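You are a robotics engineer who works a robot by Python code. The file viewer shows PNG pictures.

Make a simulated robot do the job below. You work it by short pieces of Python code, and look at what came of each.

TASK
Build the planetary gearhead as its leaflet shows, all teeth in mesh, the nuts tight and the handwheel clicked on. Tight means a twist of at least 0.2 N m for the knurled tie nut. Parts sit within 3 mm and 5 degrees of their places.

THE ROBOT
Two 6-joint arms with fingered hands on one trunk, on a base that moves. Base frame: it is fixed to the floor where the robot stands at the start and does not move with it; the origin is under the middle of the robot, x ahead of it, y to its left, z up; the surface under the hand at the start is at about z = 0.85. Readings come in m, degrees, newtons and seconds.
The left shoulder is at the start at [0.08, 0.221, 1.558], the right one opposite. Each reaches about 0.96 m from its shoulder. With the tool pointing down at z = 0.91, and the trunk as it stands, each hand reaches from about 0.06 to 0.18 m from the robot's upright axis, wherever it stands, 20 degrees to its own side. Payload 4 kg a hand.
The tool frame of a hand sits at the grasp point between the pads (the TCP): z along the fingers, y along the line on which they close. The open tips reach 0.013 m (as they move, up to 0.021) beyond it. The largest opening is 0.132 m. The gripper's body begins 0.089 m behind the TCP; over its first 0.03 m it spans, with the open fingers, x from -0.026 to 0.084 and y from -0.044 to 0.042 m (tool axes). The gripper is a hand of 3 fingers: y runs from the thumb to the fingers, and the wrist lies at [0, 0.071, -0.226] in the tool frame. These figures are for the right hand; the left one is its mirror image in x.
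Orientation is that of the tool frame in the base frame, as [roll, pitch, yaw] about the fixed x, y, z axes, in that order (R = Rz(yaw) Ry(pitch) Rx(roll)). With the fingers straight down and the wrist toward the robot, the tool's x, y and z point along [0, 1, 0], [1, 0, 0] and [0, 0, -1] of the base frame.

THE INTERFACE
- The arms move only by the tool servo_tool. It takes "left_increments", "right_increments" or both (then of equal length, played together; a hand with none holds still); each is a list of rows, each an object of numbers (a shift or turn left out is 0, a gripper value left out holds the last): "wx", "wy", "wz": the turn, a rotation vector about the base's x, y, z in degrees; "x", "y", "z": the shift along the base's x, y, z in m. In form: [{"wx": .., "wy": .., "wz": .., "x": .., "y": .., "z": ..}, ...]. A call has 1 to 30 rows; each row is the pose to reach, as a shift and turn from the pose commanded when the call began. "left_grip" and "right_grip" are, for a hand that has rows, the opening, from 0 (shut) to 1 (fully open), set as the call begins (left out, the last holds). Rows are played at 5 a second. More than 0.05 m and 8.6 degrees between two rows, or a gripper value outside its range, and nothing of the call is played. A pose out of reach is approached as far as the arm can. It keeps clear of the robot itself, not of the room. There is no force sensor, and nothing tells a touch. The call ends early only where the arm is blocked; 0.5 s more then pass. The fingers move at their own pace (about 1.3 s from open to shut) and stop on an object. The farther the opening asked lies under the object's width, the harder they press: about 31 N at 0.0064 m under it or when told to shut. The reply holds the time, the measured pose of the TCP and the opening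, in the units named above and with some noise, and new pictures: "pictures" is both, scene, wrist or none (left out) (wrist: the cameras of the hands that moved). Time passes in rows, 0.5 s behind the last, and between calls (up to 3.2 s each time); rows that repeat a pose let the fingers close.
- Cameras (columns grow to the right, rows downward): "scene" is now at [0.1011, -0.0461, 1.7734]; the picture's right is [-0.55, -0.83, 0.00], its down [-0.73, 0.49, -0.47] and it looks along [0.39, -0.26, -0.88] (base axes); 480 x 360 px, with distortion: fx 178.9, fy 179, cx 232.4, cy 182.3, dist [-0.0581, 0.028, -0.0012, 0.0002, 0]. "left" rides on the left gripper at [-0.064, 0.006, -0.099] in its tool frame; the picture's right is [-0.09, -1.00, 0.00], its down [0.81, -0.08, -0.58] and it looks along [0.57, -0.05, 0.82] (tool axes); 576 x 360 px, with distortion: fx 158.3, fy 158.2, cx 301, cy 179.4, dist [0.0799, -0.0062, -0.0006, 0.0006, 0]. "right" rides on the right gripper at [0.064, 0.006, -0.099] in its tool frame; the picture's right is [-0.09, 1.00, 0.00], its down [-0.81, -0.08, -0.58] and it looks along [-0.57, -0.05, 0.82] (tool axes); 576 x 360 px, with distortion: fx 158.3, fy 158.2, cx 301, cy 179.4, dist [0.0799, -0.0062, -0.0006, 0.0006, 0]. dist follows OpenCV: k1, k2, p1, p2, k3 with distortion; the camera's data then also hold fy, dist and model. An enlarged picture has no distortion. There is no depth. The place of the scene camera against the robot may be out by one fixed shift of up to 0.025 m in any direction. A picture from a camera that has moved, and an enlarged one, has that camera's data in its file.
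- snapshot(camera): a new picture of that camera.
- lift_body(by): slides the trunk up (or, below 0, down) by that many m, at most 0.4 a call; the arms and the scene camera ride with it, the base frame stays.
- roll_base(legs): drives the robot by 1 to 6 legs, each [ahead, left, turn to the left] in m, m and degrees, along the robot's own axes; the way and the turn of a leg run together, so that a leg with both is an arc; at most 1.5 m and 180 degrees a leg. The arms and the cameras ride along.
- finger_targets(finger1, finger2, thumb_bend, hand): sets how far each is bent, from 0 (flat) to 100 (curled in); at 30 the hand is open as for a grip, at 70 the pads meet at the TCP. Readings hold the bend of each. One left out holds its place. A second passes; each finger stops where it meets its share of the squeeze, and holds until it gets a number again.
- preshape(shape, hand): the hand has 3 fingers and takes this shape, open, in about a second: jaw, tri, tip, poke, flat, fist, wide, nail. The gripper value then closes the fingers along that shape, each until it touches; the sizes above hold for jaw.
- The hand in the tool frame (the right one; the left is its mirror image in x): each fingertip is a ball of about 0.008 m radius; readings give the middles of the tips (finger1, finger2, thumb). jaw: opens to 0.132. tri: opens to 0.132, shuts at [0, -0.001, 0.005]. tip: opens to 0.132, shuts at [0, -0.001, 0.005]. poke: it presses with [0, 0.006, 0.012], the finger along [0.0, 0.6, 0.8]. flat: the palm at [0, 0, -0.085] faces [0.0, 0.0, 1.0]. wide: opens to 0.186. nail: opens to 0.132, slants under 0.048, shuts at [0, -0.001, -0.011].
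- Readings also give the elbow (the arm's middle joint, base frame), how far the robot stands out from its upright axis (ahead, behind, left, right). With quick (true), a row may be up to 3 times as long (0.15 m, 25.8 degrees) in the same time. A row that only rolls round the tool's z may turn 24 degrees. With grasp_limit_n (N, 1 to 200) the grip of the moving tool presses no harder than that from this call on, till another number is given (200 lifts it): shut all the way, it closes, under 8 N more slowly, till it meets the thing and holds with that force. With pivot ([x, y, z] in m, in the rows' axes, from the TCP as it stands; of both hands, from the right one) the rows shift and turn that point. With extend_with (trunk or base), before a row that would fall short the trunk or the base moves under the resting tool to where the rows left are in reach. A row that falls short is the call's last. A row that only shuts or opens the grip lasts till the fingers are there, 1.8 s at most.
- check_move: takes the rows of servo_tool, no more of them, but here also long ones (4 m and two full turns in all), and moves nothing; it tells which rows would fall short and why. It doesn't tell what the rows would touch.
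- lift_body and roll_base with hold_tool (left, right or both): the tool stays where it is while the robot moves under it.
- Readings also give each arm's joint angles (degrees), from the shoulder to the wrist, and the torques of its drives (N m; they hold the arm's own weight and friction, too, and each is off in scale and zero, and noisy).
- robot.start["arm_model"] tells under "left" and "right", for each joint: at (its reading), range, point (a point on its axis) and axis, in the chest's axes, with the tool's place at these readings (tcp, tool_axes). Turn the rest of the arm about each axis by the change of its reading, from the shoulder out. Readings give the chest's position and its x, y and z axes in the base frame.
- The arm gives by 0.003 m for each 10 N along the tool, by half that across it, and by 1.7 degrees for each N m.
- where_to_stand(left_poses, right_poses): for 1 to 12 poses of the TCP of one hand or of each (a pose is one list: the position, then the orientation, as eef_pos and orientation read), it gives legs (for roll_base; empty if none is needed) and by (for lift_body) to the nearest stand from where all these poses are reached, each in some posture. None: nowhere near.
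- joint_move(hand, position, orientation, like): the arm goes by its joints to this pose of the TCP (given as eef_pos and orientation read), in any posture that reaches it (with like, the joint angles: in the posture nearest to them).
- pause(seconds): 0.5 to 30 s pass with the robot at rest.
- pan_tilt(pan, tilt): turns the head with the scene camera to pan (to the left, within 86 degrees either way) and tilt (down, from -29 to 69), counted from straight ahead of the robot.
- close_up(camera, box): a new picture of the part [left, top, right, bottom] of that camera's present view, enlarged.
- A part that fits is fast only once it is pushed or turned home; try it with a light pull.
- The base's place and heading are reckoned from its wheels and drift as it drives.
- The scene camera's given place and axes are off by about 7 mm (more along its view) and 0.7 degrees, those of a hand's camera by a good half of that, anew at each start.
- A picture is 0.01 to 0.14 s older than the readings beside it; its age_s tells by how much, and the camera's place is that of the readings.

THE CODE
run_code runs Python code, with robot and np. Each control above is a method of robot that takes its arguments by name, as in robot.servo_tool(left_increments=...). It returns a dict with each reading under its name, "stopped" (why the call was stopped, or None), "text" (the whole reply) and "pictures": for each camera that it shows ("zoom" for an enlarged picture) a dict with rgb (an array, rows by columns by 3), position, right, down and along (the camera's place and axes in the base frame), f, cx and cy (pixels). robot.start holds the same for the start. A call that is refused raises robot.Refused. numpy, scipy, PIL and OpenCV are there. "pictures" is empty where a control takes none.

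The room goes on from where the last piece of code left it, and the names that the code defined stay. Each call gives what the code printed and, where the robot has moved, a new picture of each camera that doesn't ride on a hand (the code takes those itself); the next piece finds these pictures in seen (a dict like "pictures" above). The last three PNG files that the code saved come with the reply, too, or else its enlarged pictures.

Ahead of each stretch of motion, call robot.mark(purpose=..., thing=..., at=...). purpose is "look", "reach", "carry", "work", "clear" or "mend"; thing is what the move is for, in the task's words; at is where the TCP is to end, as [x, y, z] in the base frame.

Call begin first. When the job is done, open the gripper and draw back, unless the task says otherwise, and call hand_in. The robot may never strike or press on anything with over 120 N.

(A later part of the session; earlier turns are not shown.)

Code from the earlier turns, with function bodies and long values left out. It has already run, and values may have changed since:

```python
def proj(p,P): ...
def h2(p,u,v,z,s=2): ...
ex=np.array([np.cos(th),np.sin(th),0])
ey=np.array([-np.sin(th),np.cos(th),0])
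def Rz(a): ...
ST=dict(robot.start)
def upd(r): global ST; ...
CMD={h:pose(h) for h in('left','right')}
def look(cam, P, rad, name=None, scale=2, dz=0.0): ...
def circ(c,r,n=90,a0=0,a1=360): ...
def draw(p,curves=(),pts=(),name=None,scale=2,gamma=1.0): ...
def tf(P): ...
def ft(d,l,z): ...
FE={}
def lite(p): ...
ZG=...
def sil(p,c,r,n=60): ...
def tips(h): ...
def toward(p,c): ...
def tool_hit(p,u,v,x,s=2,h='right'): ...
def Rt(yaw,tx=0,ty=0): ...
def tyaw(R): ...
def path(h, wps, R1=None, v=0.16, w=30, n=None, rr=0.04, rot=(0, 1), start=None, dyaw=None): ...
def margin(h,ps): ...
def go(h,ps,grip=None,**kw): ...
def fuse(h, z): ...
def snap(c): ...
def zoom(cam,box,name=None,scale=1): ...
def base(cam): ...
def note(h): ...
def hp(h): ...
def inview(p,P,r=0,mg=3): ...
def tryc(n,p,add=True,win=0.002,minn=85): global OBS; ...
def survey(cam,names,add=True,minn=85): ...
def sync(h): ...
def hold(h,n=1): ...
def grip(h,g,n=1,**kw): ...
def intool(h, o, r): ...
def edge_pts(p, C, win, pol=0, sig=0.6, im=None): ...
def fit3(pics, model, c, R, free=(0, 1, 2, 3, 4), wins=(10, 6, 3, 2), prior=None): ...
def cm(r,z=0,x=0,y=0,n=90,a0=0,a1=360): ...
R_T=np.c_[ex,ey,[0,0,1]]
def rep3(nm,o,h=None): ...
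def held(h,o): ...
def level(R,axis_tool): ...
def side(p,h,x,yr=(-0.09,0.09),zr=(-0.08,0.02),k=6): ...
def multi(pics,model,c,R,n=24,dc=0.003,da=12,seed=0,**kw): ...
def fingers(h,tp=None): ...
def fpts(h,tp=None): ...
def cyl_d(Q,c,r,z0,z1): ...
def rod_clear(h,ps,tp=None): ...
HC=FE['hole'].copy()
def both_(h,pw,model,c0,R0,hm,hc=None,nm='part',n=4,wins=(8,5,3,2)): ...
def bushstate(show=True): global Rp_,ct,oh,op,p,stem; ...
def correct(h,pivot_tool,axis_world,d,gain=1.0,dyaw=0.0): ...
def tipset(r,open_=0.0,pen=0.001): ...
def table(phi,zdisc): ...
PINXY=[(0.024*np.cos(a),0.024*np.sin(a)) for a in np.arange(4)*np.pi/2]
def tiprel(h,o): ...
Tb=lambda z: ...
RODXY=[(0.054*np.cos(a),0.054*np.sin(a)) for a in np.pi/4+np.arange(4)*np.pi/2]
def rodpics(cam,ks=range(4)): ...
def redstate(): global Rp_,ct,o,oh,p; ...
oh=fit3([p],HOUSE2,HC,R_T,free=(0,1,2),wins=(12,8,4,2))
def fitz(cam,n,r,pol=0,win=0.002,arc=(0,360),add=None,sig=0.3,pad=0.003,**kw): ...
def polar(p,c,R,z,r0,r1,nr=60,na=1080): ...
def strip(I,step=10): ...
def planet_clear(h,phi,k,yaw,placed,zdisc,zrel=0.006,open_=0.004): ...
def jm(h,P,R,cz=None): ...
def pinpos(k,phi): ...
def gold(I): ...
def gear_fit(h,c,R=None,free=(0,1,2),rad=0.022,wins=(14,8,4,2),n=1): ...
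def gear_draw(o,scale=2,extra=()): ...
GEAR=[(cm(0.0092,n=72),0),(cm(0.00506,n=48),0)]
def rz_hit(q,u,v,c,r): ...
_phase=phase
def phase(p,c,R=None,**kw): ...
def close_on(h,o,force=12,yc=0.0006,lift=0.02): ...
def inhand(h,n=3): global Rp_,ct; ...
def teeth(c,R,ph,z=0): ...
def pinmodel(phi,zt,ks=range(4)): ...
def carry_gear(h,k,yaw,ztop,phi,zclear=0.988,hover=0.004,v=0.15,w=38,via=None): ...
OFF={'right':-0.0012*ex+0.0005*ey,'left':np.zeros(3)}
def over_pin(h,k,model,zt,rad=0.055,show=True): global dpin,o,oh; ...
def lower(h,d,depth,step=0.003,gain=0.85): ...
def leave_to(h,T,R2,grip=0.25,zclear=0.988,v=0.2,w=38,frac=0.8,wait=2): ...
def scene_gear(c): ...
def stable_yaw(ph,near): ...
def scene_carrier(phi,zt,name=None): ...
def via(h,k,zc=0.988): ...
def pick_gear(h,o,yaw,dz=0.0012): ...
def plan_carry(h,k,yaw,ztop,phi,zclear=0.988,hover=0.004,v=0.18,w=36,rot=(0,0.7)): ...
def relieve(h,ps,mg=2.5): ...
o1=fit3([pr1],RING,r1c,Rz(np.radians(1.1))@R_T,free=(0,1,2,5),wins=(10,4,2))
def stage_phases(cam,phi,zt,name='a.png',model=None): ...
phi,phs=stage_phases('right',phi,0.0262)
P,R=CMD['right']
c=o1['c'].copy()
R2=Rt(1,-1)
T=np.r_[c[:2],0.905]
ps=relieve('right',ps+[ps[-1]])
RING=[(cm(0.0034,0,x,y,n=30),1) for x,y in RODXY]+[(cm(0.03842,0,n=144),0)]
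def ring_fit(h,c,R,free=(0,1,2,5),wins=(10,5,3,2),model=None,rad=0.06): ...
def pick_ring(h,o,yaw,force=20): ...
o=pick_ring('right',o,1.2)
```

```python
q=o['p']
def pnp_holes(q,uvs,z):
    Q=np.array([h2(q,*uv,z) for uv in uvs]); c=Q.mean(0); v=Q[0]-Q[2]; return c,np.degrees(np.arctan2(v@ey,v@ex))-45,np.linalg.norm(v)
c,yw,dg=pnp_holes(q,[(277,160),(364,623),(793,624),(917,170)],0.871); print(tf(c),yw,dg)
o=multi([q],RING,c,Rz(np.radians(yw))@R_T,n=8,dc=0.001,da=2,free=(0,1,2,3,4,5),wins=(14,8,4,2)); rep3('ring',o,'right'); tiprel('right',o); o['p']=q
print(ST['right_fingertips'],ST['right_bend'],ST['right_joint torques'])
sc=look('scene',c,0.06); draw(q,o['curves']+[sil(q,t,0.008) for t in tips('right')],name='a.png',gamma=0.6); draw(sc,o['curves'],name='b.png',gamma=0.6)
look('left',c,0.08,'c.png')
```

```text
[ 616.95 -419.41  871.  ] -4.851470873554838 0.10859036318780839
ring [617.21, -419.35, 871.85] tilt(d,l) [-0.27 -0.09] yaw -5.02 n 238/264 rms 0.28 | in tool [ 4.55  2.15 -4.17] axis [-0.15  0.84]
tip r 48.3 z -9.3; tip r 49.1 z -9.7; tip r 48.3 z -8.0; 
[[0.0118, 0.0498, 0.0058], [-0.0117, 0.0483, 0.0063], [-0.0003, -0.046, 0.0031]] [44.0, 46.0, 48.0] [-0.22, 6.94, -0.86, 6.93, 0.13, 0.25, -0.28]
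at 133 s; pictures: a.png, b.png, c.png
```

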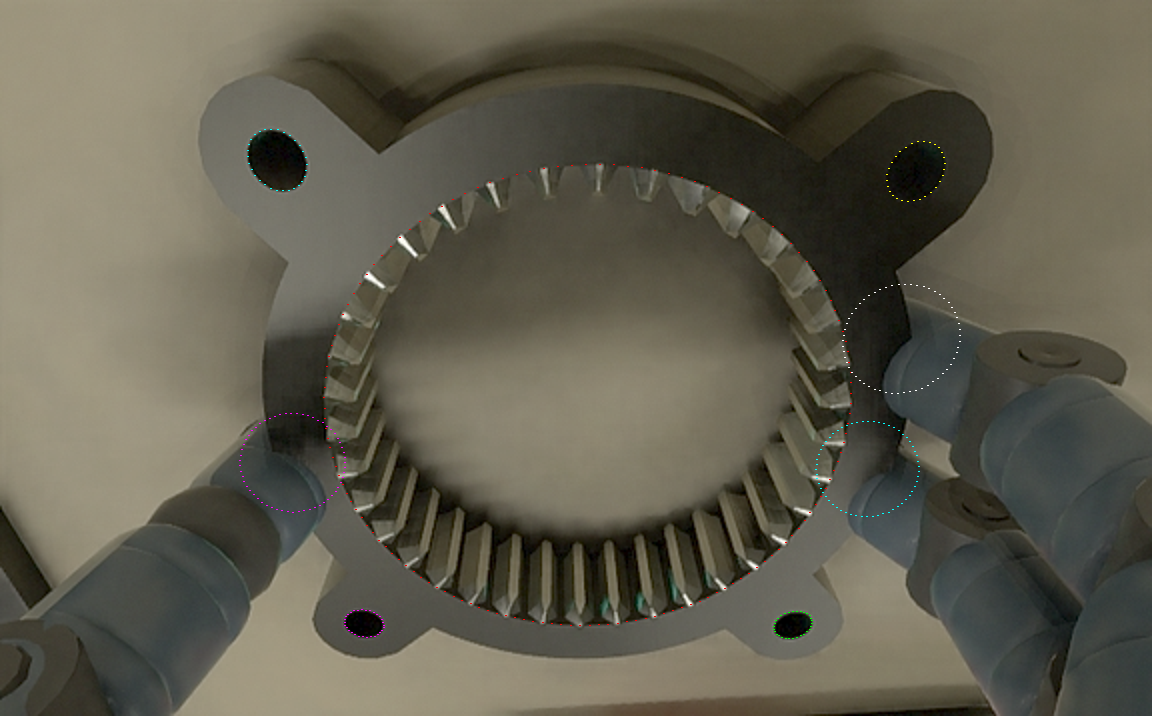

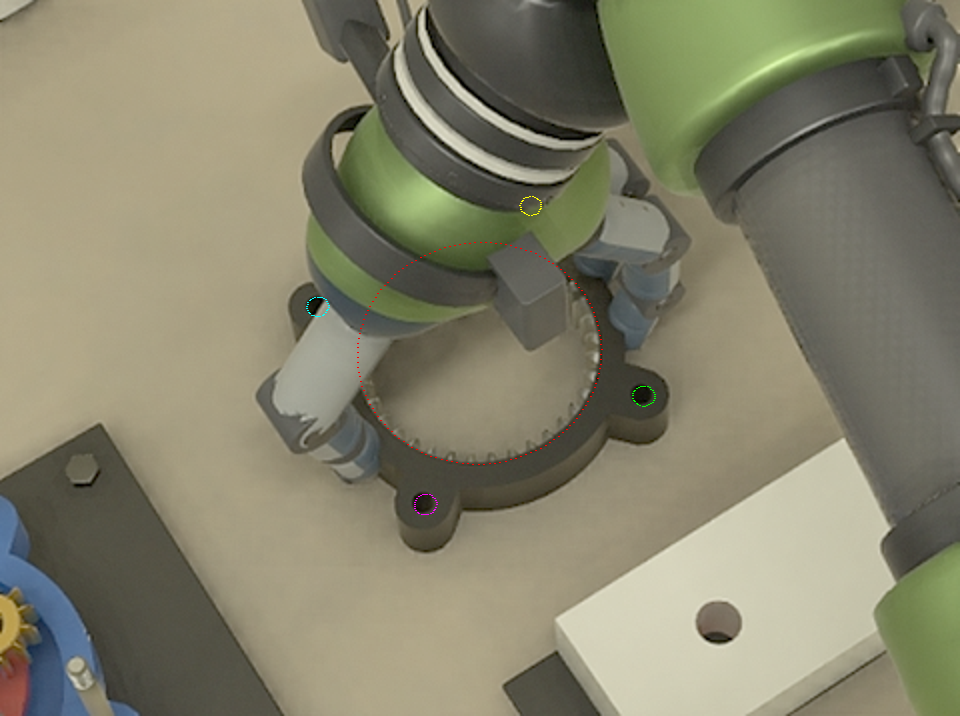

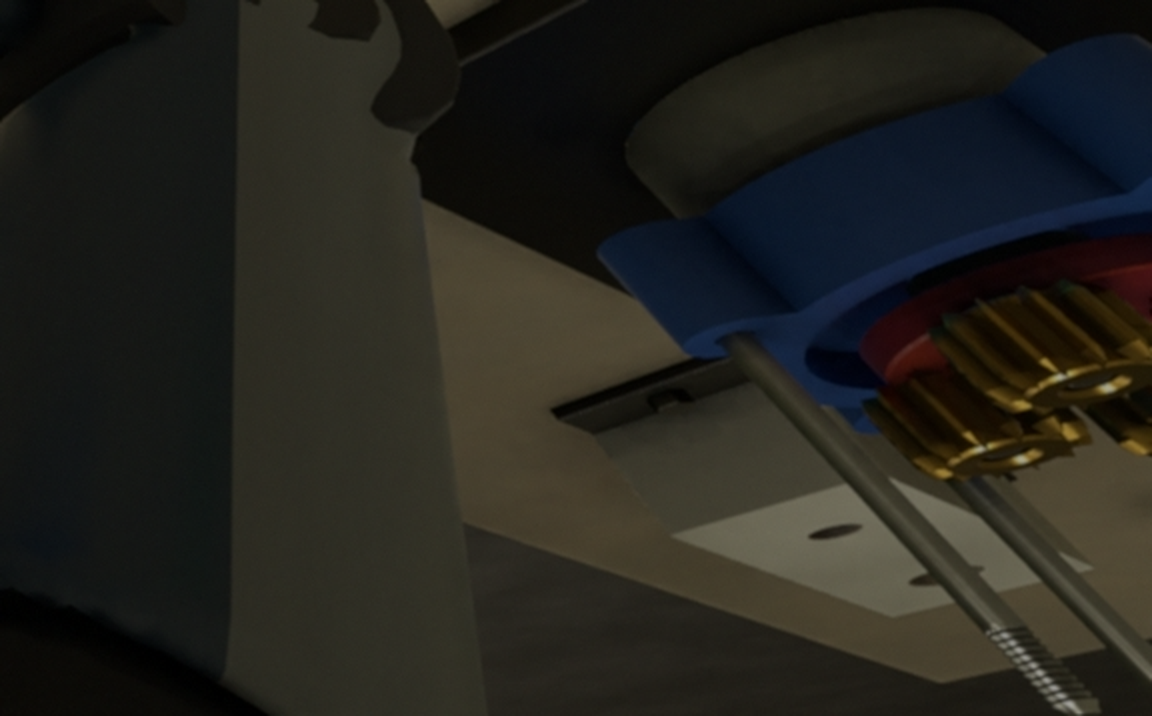

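```python
ct,Rp_=held('right',o); robot.mark(purpose='carry',thing='ring gear',at=[float(HC[0]),float(HC[1]),0.922])
P,R=CMD['right']; r=go('right',path('right',[P+[0,0,0.025]],v=0.05))
def ring_inhand(h,n=3):
    global ct,Rp_
    P,R=hp(h); q=look(h,P+R@ct,0.062); o=multi([q],RING,P+R@ct,R@Rp_,n=n,dc=0.001,da=1.5,free=(0,1,2,3,4,5),wins=(12,6,3,2)); o['p']=q; rep3('ring',o,h); tiprel(h,o); ct,Rp_=held(h,o); return o
o=ring_inhand('right'); draw(o['p'],o['curves'],name='a.png',gamma=0.6)
```

```text
rows 4 margin (10.1, 1.3) step [0.008 0.   ]
right t 134.6 pos [ 0.4441 -0.594   0.8923] ori [179.1, 0.0, -17.9] err mm [ 2.4 -0.  -1.2] deg [-0.38  0.12 -0.1 ] open 0.0772
ring [618.31, -419.33, 894.75] tilt(d,l) [ 0.97 -0.04] yaw -4.86 n 221/264 rms 0.27 | in tool [ 5.01  1.84 -2.74] axis [0.98 0.88]
tip r 48.6 z -8.0; tip r 48.4 z -6.8; tip r 48.0 z -6.7;
at 135 s; pictures: scene, a.png
```

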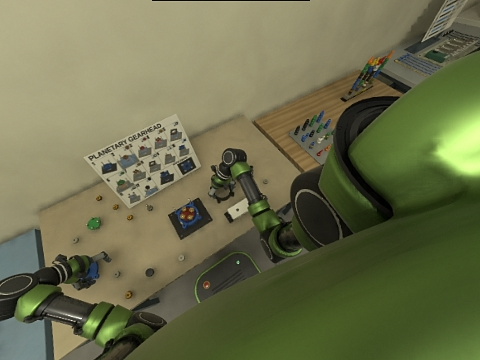

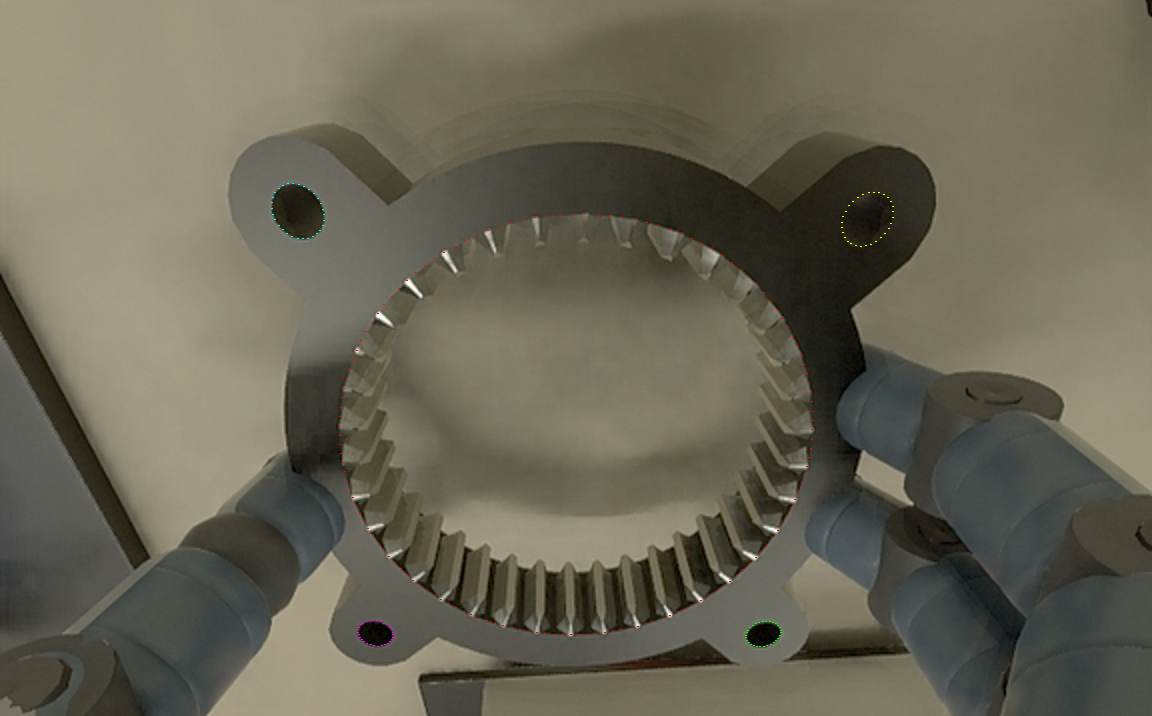

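```python
r=upd(robot.pause(seconds=1.0)); o=ring_inhand('right'); print(ST['right_fingertips'],ST['right_joint torques'])
draw(o['p'],o['curves'],name='a.png',gamma=0.6,scale=1)
```

```text
ring [618.44, -419.49, 894.95] tilt(d,l) [ 0.91 -0.04] yaw -4.85 n 225/264 rms 0.24 | in tool [ 5.01  1.84 -2.74] axis [0.98 0.88]
tip r 48.6 z -8.0; tip r 48.4 z -6.8; tip r 48.0 z -6.7; 
[[0.0122, 0.0498, 0.0061], [-0.0124, 0.0469, 0.0045], [-0.0003, -0.046, 0.0031]] [0.02, 8.14, -1.1, 8.82, 0.71, 0.0, -0.22]
at 136 s; pictures: scene, a.png
```

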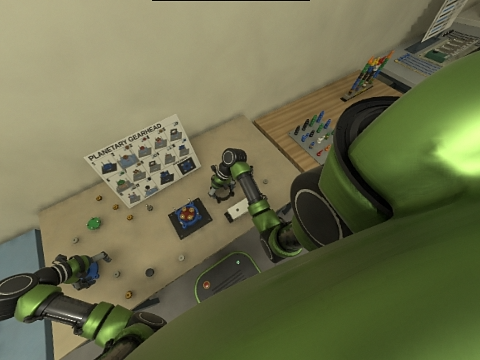

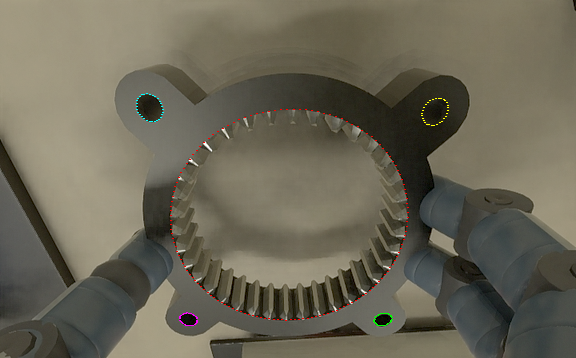

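```python
def ring_clear(ps,h=0.02,r=0.064):
    M=np.r_[cm(r,-h,n=36),cm(r*0.6,-h,n=24)]; return round(1e3*min(cyl_d(p_+(ct+M@Rp_.T)@R_.T,FE[n],0.008,0.85,0.9635).min() for p_,R_ in ps for n in ZG['t']),1)
def place_R(yaw): return Rz(np.radians(yaw))@R_T@Rp_.T
sync('right'); P,R=CMD['right']; R2=place_R(0.0); Tb=lambda z:np.r_[(HC+OFF['right'])[:2],z]-R2@ct
ps=path('right',[np.r_[(P*0.75+0.25*Tb(0))[:2],0.995],Tb(0.997),Tb(0.9875)],R2,v=0.12,rr=0.03,rot=(0.3,0.9)); ps=relieve('right',ps+[ps[-1]]); print(tyaw(R2),ring_clear(ps),margin('right',ps))
print('fingers to rods when down',rod_clear('right',[(Tb(z),R2) for z in(0.925,0.94,0.96)]))
assert ring_clear(ps)>3
r=go('right',ps); o=ring_inhand('right')
q=look('right',HC+[0,0,0.03],0.085); 
draw(q,o['curves']+[circ(HC+OFF['right']+R_T@np.array([x,y,0.0663]),0.002,20) for x,y in RODXY],name='a.png',gamma=0.7)
look('left',HC+[0,0,0.06],0.07,'b.png'); look('scene',HC+[0,0,0.06],0.07,'c.png')
```

```text
5.967208645729102 4.7 (3.2, 3.8)
fingers to rods when down 14.7
rows 16 margin (3.2, 3.8) step [0.023 0.732]
right t 139.0 pos [ 0.4869 -0.4031  0.9842] ori [179.3, -0.9, -13.3] err mm [-0.   0.4 -0.4] deg [ 0.19  0.04 -0.26] open 0.0772
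ring [597.47, -224.24, 987.07] tilt(d,l) [ 1.02 -0.1 ] yaw -0.25 n 237/264 rms 0.25 | in tool [ 5.36  1.81 -2.37] axis [1.94 0.83]
tip r 48.6 z -7.5; tip r 48.5 z -6.8; tip r 48.0 z -6.4;
at 139 s; pictures: scene, a.png, b.png, c.png
```

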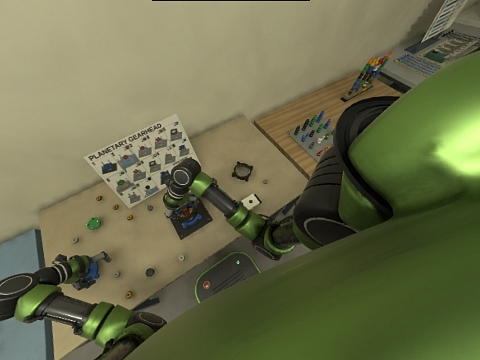

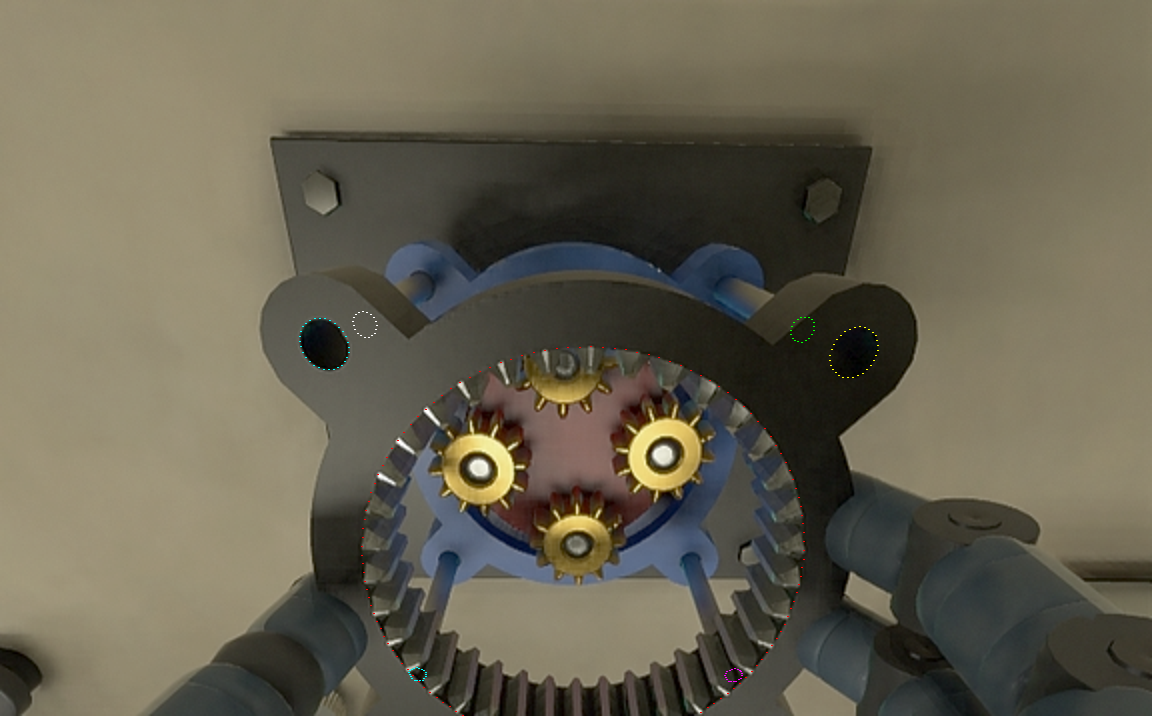

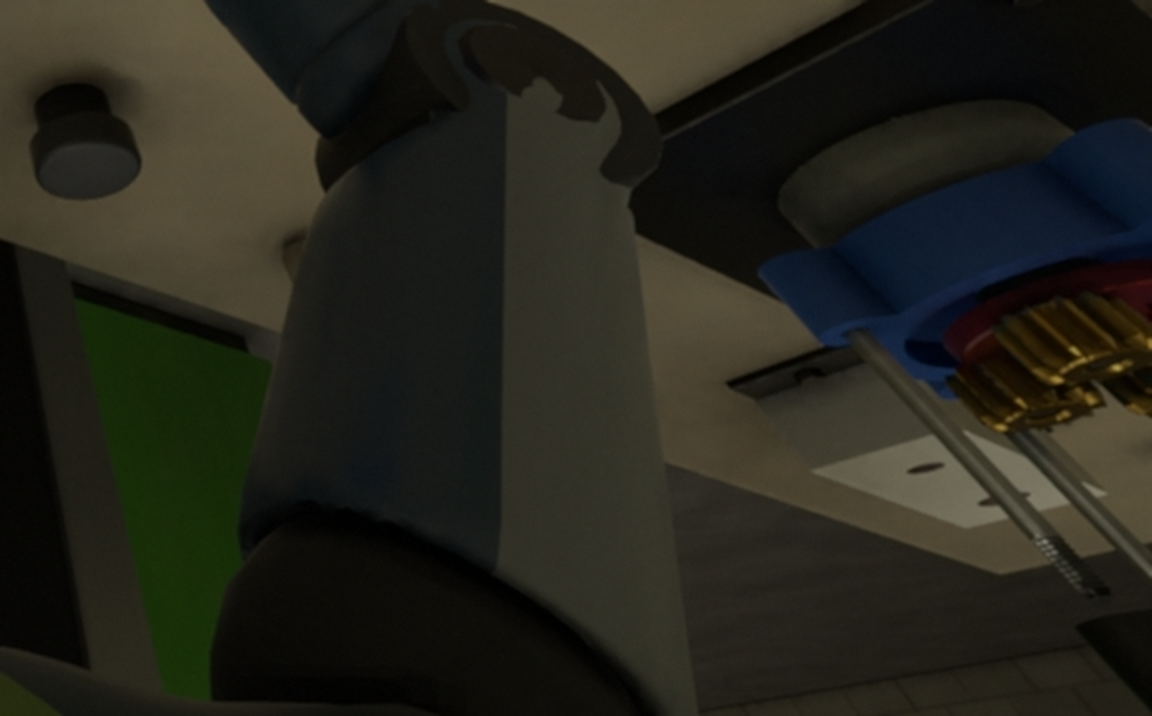

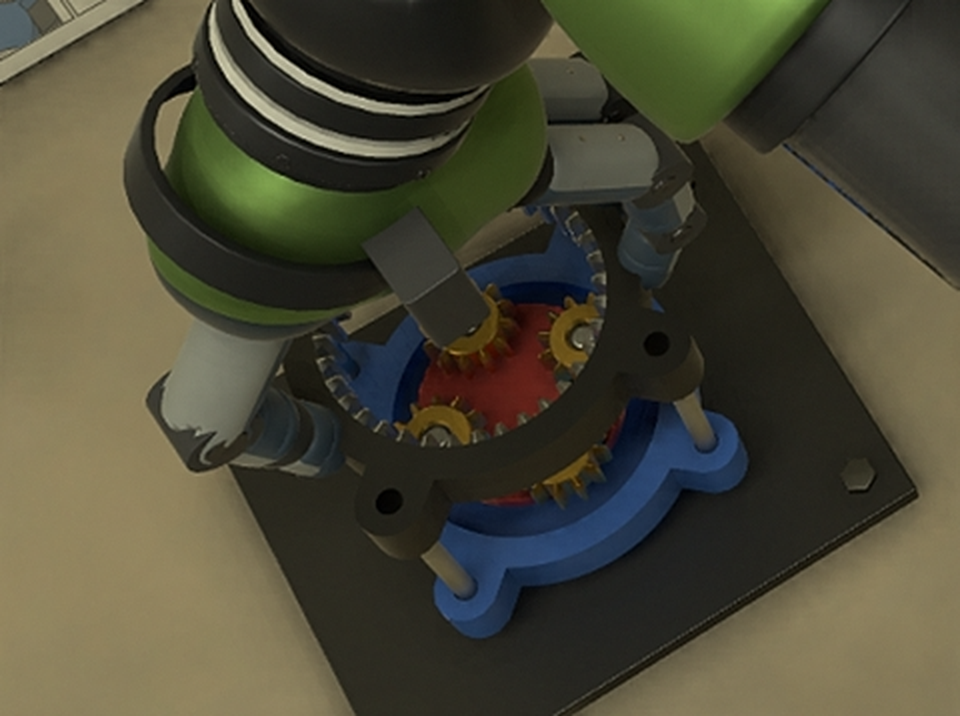

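```python
def ring_solid(o,h=0.02,rin=0.033,m=0.001):
    def f(Q):
        L=(Q-o['c'])@o['R']; r=np.hypot(L[...,0],L[...,1]); ear=np.hypot(np.abs(L[...,0])-0.0382,np.abs(L[...,1])-0.0382)<0.009+m
        return (L[...,2]<m)&(L[...,2]>-h-m)&(((r>rin-m)&(r<0.0472+m))|ear)
    return f
def finger_solid(h):
    P,R=hp(h); F,rr=fpts(h); Fw=P+F@R.T
    return lambda Q:(np.linalg.norm(Q[...,None,:]-Fw,axis=-1)<rr+0.001).any(-1)
def visible(p,W,solids):
    d=p['position']-W; L=np.linalg.norm(d,axis=1); s=np.arange(0.002,0.16,0.001); Q=W[:,None]+d[:,None]/L[:,None,None]*np.minimum(s[None],L[:,None]-0.01)[...,None]; ok=np.ones(len(W),bool)
    for f in solids: ok&=~f(Q).any(1)
    uv=proj(p,W); Hh,Wd=p['rgb'].shape[:2]; return ok&(uv>3).all(1)&(uv[:,0]<Wd-3)&(uv[:,1]<Hh-3)
def cut(p,model,c,R,solids):
    out=[]
    for M,pol in model:
        ok=visible(p,c+M@R.T,solids); i=0
        while i<len(M):
            if ok[i]:
                j=i
                while j<len(M) and ok[j]: j+=1
                if j-i>=4: out.append((M[i:j],pol if j-i==len(M) else 0))
                i=j
            else: i+=1
    return out
def rod_lines(p,c,z0,z1,r=0.003):
    out=[]
    for x,y in RODXY:
        v=R_T.T@(c-p['position']); v=v[:2]+[x,y]; n=np.array([-v[1],v[0]])/np.linalg.norm(v)
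        for s in(1,-1): out.append((np.c_[np.tile(np.array([x,y])+s*r*n,(24,1)),np.linspace(z0,z1,24)],0))
    return out
def outline(z):
    return [(cm(0.04714,z,n=30,a0=-33+90*k,a1=33+90*k),0) for k in range(4)]+[(cm(0.009,z,*RODXY[k],n=24,a0=90*k-40,a1=90*k+130),0) for k in range(4)]
def house_fit(p,solids,zl=0.0082,c0=None,extra=(),free=(0,1,2,5),zr=0.055):
    c=HC+OFF.get(p['cam'],0) if c0 is None else c0
    M=cut(p,outline(zl)+[(cm(0.03842,zl,n=120),0)]+rod_lines(p,c,zl+0.004,zr)+list(extra),c,R_T,solids)
    return fit3([p],M,c,R_T,free=free,wins=(8,5,3,2))
def ring_state(h='right',zl=0.0082,hgt=0.02):
    global o,oh,dring,dyaw
    o=ring_inhand(h,n=1); sol=[ring_solid(o),finger_solid(h)]; q=look(h,HC+[0,0,0.012],0.068); oh=house_fit(q,sol,zl); rep3('house',oh)
    bot=o['c']-hgt*o['R'][:,2]; dring=oh['c']+[0,0,0.0663]-bot; dyaw=np.degrees(np.arctan2(oh['R'][:,0]@ey,oh['R'][:,0]@ex)-np.arctan2(o['R'][:,0]@ey,o['R'][:,0]@ex))
    print('ring bottom - rod tops',(-tf(dring)),'yaw to turn %.2f'%dyaw,'hand-house',tf(hp(h)[0])-tf(oh['c']),'cmd',tf(CMD[h][0]),ST[h+'_joint torques'])
    draw(q,oh['curves']+o['curves'],name='a.png',gamma=0.7)
ring_state()
sc=look('scene',HC+[0,0,0.04],0.065); os_=fit3([sc],cut(sc,RING+outline(0),o['c'],o['R'],[finger_solid('right')]),o['c'],o['R'],free=(0,1,5),wins=(6,3,2)); rep3('ring scene',os_)
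ohs=house_fit(sc,[ring_solid(o),finger_solid('right')],free=(0,1,5)); rep3('house scene',ohs); draw(sc,os_['curves']+ohs['curves'],name='b.png',gamma=0.7)
```

```text
ring [597.45, -224.28, 987.09] tilt(d,l) [ 1.07 -0.09] yaw -0.24 n 230/264 rms 0.25 | in tool [ 5.34  1.84 -2.39] axis [1.98 0.83]
tip r 48.6 z -7.5; tip r 48.4 z -6.8; tip r 48.1 z -6.4; 
house [597.24, -223.7, 896.11] tilt(d,l) [0. 0.] yaw 0.06 n 192/267 rms 0.26
ring bottom - rod tops [-0.16 -0.55  4.68] yaw to turn 0.29 hand-house [-5.24  0.7  88.48] cmd [ 591.75 -222.99  984.65] [-0.34, 9.14, -1.05, 8.37, 0.66, 0.58, -0.23]
ring scene [599.14, -224.77, 987.09] tilt(d,l) [ 1.07 -0.09] yaw -0.12 n 214/261 rms 0.26
house scene [598.39, -224.46, 896.99] tilt(d,l) [0. 0.] yaw -0.04 n 220/251 rms 0.30
at 139 s; pictures: a.png, b.png
```

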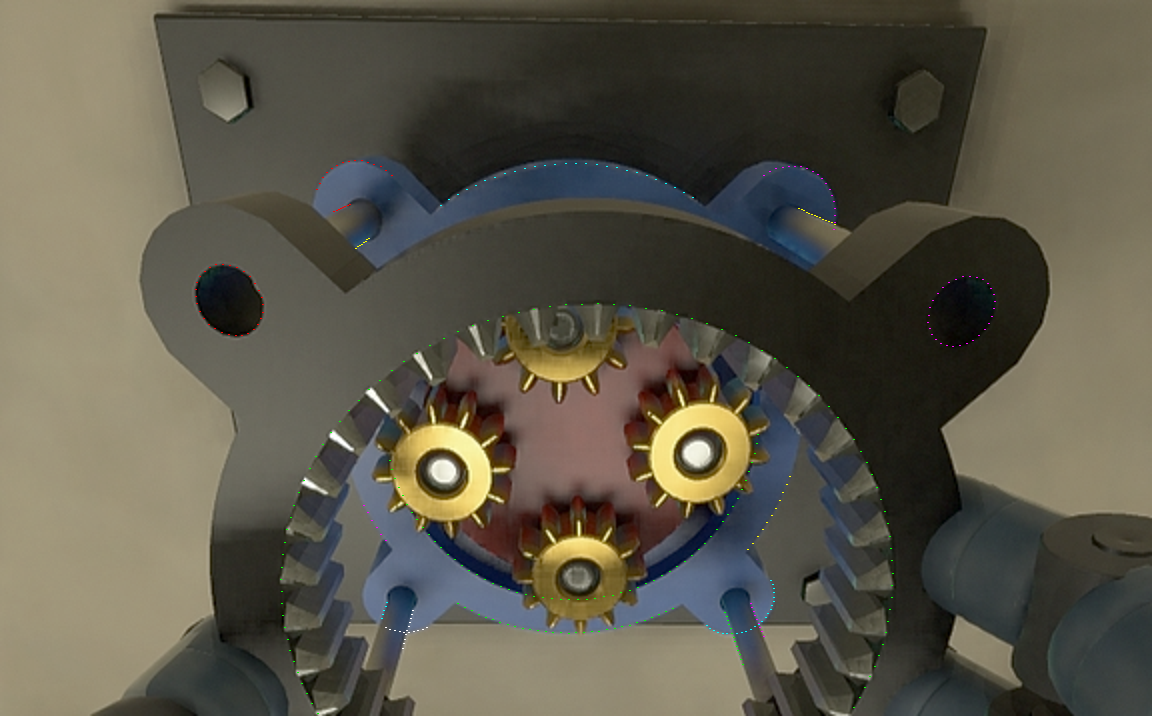

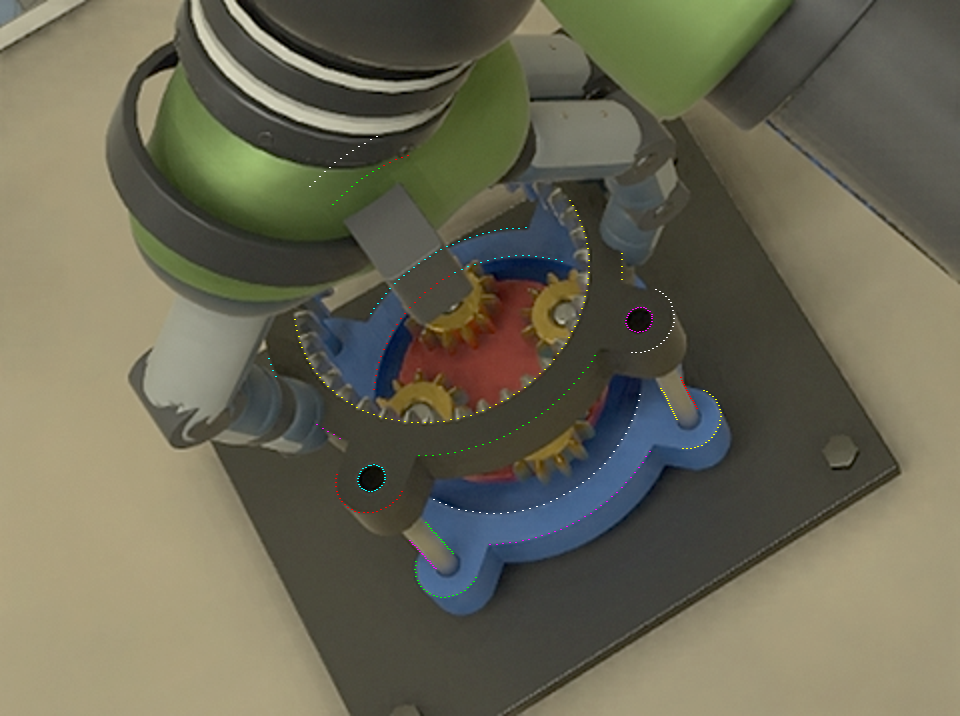

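```python
def align_lower(h,o,d,dyaw,depth,hgt,step=0.002,gain=0.8):
    piv=ct-hgt*Rp_[:,2]; P1,R1=correct(h,piv,o['R'][:,2],np.r_[d[:2]*gain,0],dyaw=dyaw); n=max(2,int(np.ceil(depth/step)))
    return go(h,[(P1+[0,0,-z],R1) for z in np.r_[min(0.0005,depth/4),np.linspace(0,depth,n+1)[1:]]])
r=align_lower('right',o,dring,0.2,-dring[2]+0.004,0.02); ring_state()
```

```text
rows 6 margin (16.3, 1.2) step [0.002 1.089]
right t 140.7 pos [ 0.4875 -0.4028  0.9748] ori [179.2, -1.9, -12.8] err mm [ 0.6  0.2 -1.1] deg [0.31 0.06 0.04] open 0.0772
ring [597.39, -223.49, 977.63] tilt(d,l) [ 0.05 -0.01] yaw 0.29 n 232/264 rms 0.26 | in tool [ 5.36  1.83 -2.4 ] axis [1.99 0.78]
tip r 48.6 z -7.6; tip r 48.4 z -6.9; tip r 48.1 z -6.3; 
house [597.06, -223.44, 895.31] tilt(d,l) [0. 0.] yaw 0.15 n 126/190 rms 0.27
ring bottom - rod tops [ 0.32 -0.04 -3.98] yaw to turn -0.14 hand-house [-5.11  1.16 79.72] cmd [ 591.55 -222.54  975.87] [0.51, 8.88, -0.46, 8.56, 0.46, 0.7, -0.29]
at 141 s; pictures: scene, a.png
```

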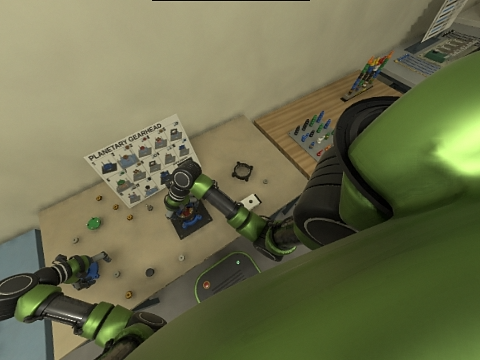

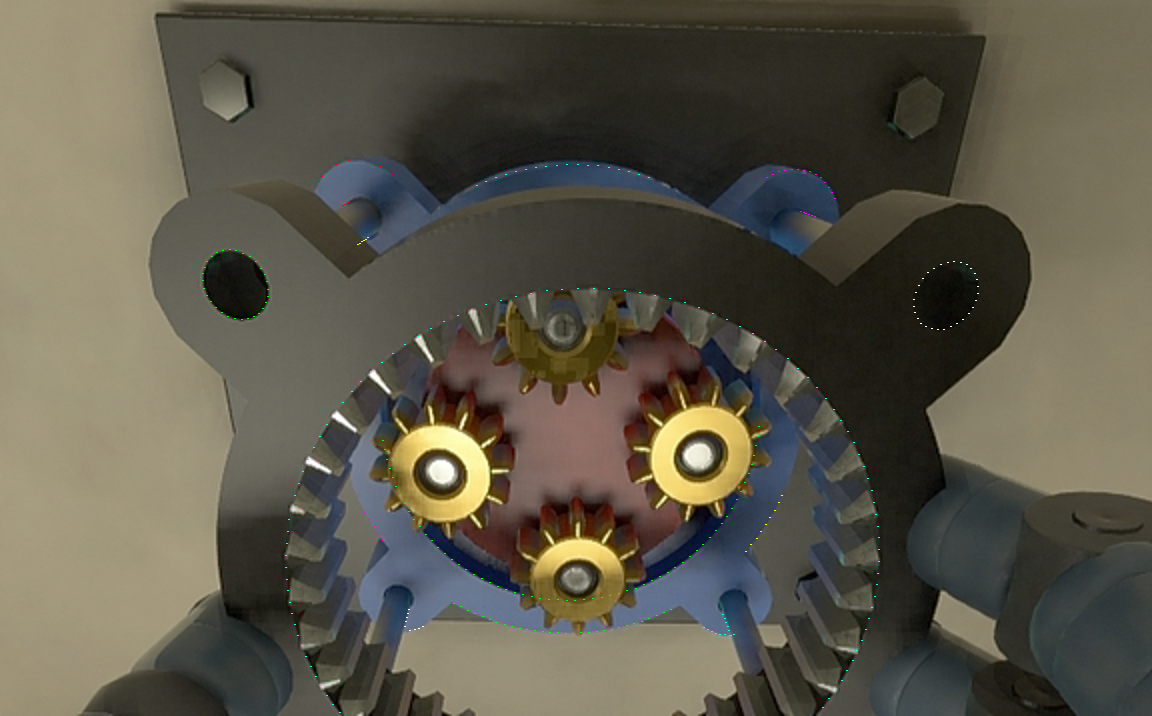

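```python
P,R=CMD['right']; P1=P+[0,0,-0.033]
ps=path('right',[P1],v=0.04)+[(P1+[0,0,-z],R) for z in(0.002,0.004,0.006,0.008,0.0095)]
r=go('right',ps); ring_state()
```

```text
rows 11 margin (17.7, 1.0) step [0.007 0.   ]
right t 143.4 pos [ 0.4854 -0.4033  0.9318] ori [179.1, -2.0, -12.8] err mm [-1.5 -0.3 -1.6] deg [ 0.19 -0.01  0.03] open 0.0772
ring [595.86, -224.38, 934.25] tilt(d,l) [-0.18 -0.02] yaw 0.16 n 180/264 rms 0.29 | in tool [ 5.48  1.85 -2.18] axis [1.83 0.82]
tip r 48.6 z -7.4; tip r 48.5 z -6.6; tip r 48.1 z -6.1; 
house [596.24, -224.55, 896.95] tilt(d,l) [0. 0.] yaw 0.07 n 72/91 rms 0.29
ring bottom - rod tops [ -0.32   0.17 -49.  ] yaw to turn -0.09 hand-house [-5.94  1.39 34.9 ] cmd [ 591.55 -222.54  933.37] [-0.81, 8.42, -0.84, 8.48, 0.7, 0.31, -0.19]
at 143 s; pictures: scene, a.png
```

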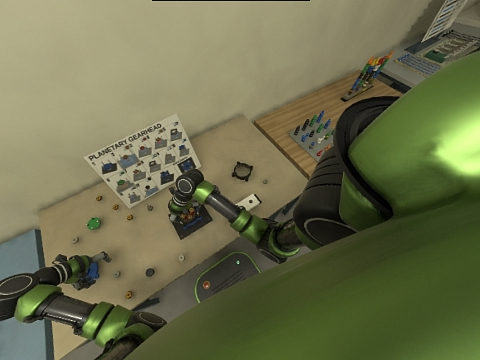

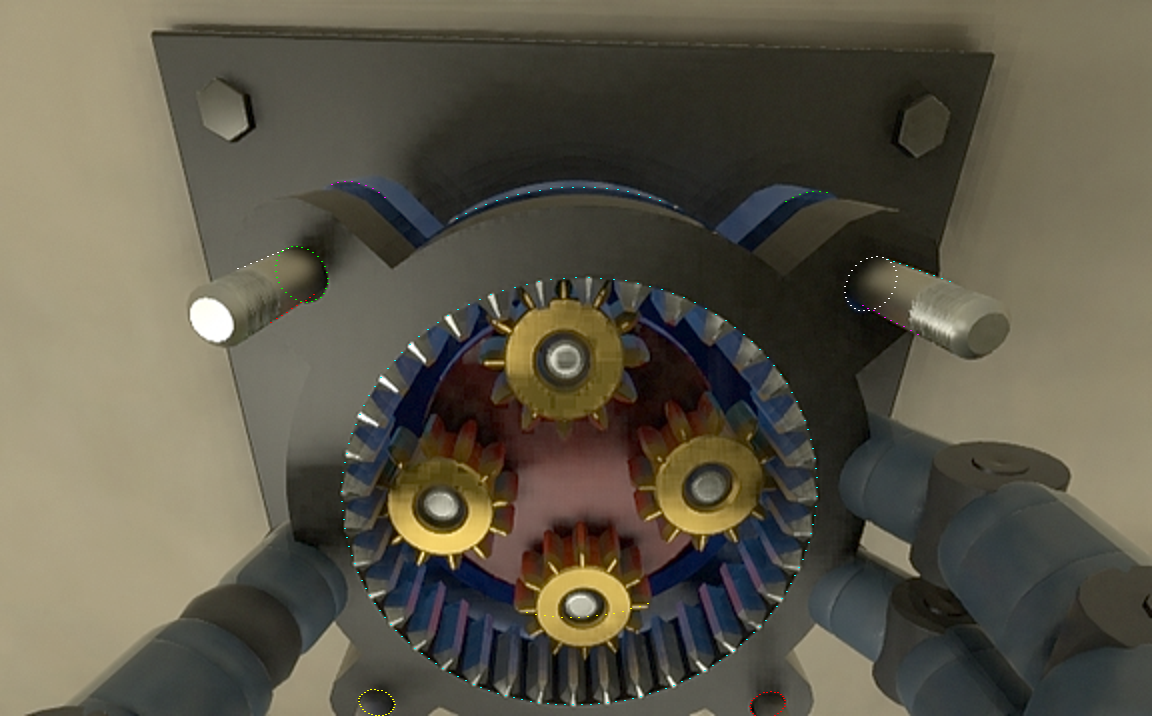

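```python
P,R=CMD['right']; r=go('right',path('right',[P+[0,0,-0.0098]],v=0.018)); ring_state()
r2c=ft(670,-579.2,872); q=look('scene',r2c,0.06); o2=fit3([q],RING,r2c,Rz(np.radians(35.6))@R_T,free=(0,1,5),wins=(8,4,2)); rep3('ring2',o2)
```

```text
rows 4 margin (23.4, 0.8) step [0.003 0.   ]
right t 144.8 pos [ 0.4856 -0.4043  0.922 ] ori [179.2, -2.0, -12.7] err mm [-1.3 -1.3 -1.6] deg [ 0.29 -0.03  0.14] open 0.0772
ring [596.44, -224.86, 924.17] tilt(d,l) [ 0.39 -0.07] yaw 0.23 n 191/264 rms 0.27 | in tool [ 5.47  1.8  -2.05] axis [2.38 0.86]
tip r 48.6 z -7.1; tip r 48.5 z -6.6; tip r 48.0 z -6.1; 
Traceback (most recent call last):
  File "code101", line 40, in ring_state
    o=ring_inhand(h,n=1); sol=[ring_solid(o),finger_solid(h)]; q=look(h,HC+[0,0,0.012],0.068); oh=house_fit(q,sol,zl); rep3('house',oh)
                                                                                                  ~~~~~~~~~^^^^^^^^^^
  File "code101", line 37, in house_fit
    return fit3([p],M,c,R_T,free=free,wins=(8,5,3,2))
  File "code33", line 25, in fit3
    for fs in (w/2,max(w/8,0.35)): x=least_squares(f,x,loss='cauchy',f_scale=fs,x_scale=1e-3).x
                                     ~~~~~~~~~~~~~^^^^^^^^^^^^^^^^^^^^^^^^^^^^^^^^^^^^^^^^^^^
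  File "code33", line 23, in f
    return np.concatenate([((proj(p,c+y[:3]+M@R2.T)-e)*nn).sum(1) for p,M,e,nn in D if len(M)])
           ~~~~~~~~~~~~~~^^^^^^^^^^^^^^^^^^^^^^^^^^^^^^^^^^^^^^^^^^^^^^^^^^^^^^^^^^^^^^^^^^^^^^
ValueError: need at least one array to concatenate
at 145 s; pictures: scene, 494_zoom.png, 495_zoom.png
```

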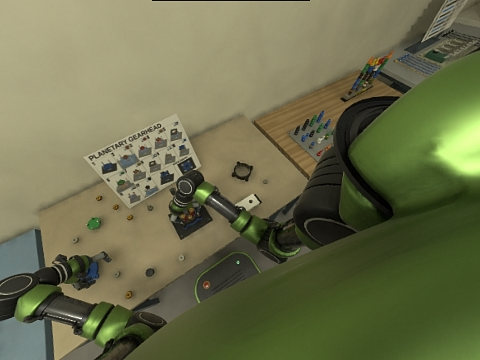

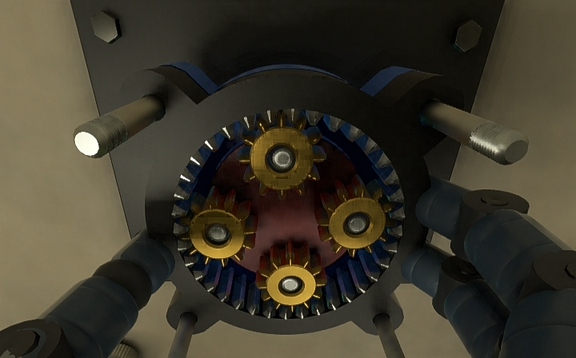

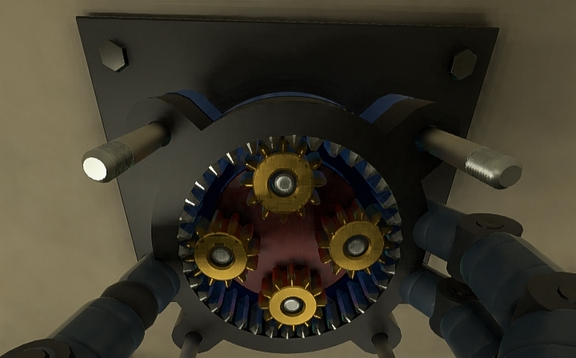

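```python
P,R=CMD['right']; robot.mark(purpose='clear',thing='ring gear',at=[float(P[0]),float(P[1]),0.987])
ps=[(P,R)]*2+path('right',[np.r_[P[:2],0.987]],Rt(0,-0.5),v=0.1,rot=(0.4,1)); r=go('right',ps,grip=0.80)
RTOP=[(cm(0.002,0.0663,x,y,n=24),0) for x,y in RODXY]
q=look('right',HC+[0,0,0.035],0.07); c0=HC+OFF['right']
M=[(cm(0.03842,0,n=144),0)]+outline(0); o=fit3([q],M,c0+[0,0,0.0282],R_T,free=(0,1,2,3,4,5),wins=(8,4,2)); rep3('ring',o)
oh=fit3([q],cut(q,RTOP+rod_lines(q,c0,0.032,0.055),c0,R_T,[finger_solid('right')]),c0,R_T,free=(0,1,2),wins=(8,4,2)); rep3('rods',oh); print(tf(o['c'])-tf(oh['c']))
draw(q,o['curves']+oh['curves'],name='b.png',gamma=0.7)
phi,phs=stage_phases('right',phi,0.0262)
r2c=ft(670,-579.2,872); q=look('scene',r2c,0.06); o2=fit3([q],RING,r2c,Rz(np.radians(35.6))@R_T,free=(0,1,5),wins=(8,4,2)); rep3('ring2',o2)
look('scene',HC+[0,0,0.01],0.04,'c.png')
```

```text
rows 7 margin (18.0, 4.1) step [0.017 2.823]
right t 147.6 pos [ 0.4863 -0.4043  0.9869] ori [179.8, 0.0, -19.0] err mm [-0.6 -1.3 -0.1] deg [ 0.28 -0.1  -0.  ] open 0.1055
ring [596.81, -224.18, 924.51] tilt(d,l) [-0.41 -0.16] yaw 0.28 n 274/360 rms 0.31
rods [596.91, -224.51, 897.71] tilt(d,l) [0. 0.] yaw 0.00 n 236/279 rms 0.27
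[-0.1   0.33 26.8 ]
carrier [597.17, -223.87, 923.19] tilt(d,l) [0. 0.] yaw 5.01 n 83/120 rms 0.42
0 [-0.3  0.2 -0.4] 70 ridge [5.62 0.  ] silh [2.13 0.09]
1 [-0.4 -0.  -0.4] 120 ridge [5.55 0.13] silh [6.26 0.17]
2 [-0.1 -0.4 -0.4] 120 ridge [3.89 0.11] silh [1.   0.14]
3 [ 0.1 -0.  -0.5] 120 ridge [2.03 0.1 ] silh [0.56 0.2 ]
wanted 4.987681576798506
ring2 [669.98, -578.7, 872.0] tilt(d,l) [0. 0.] yaw 35.59 n 241/264 rms 0.24
at 148 s; pictures: scene, b.png, a.png, c.png
```

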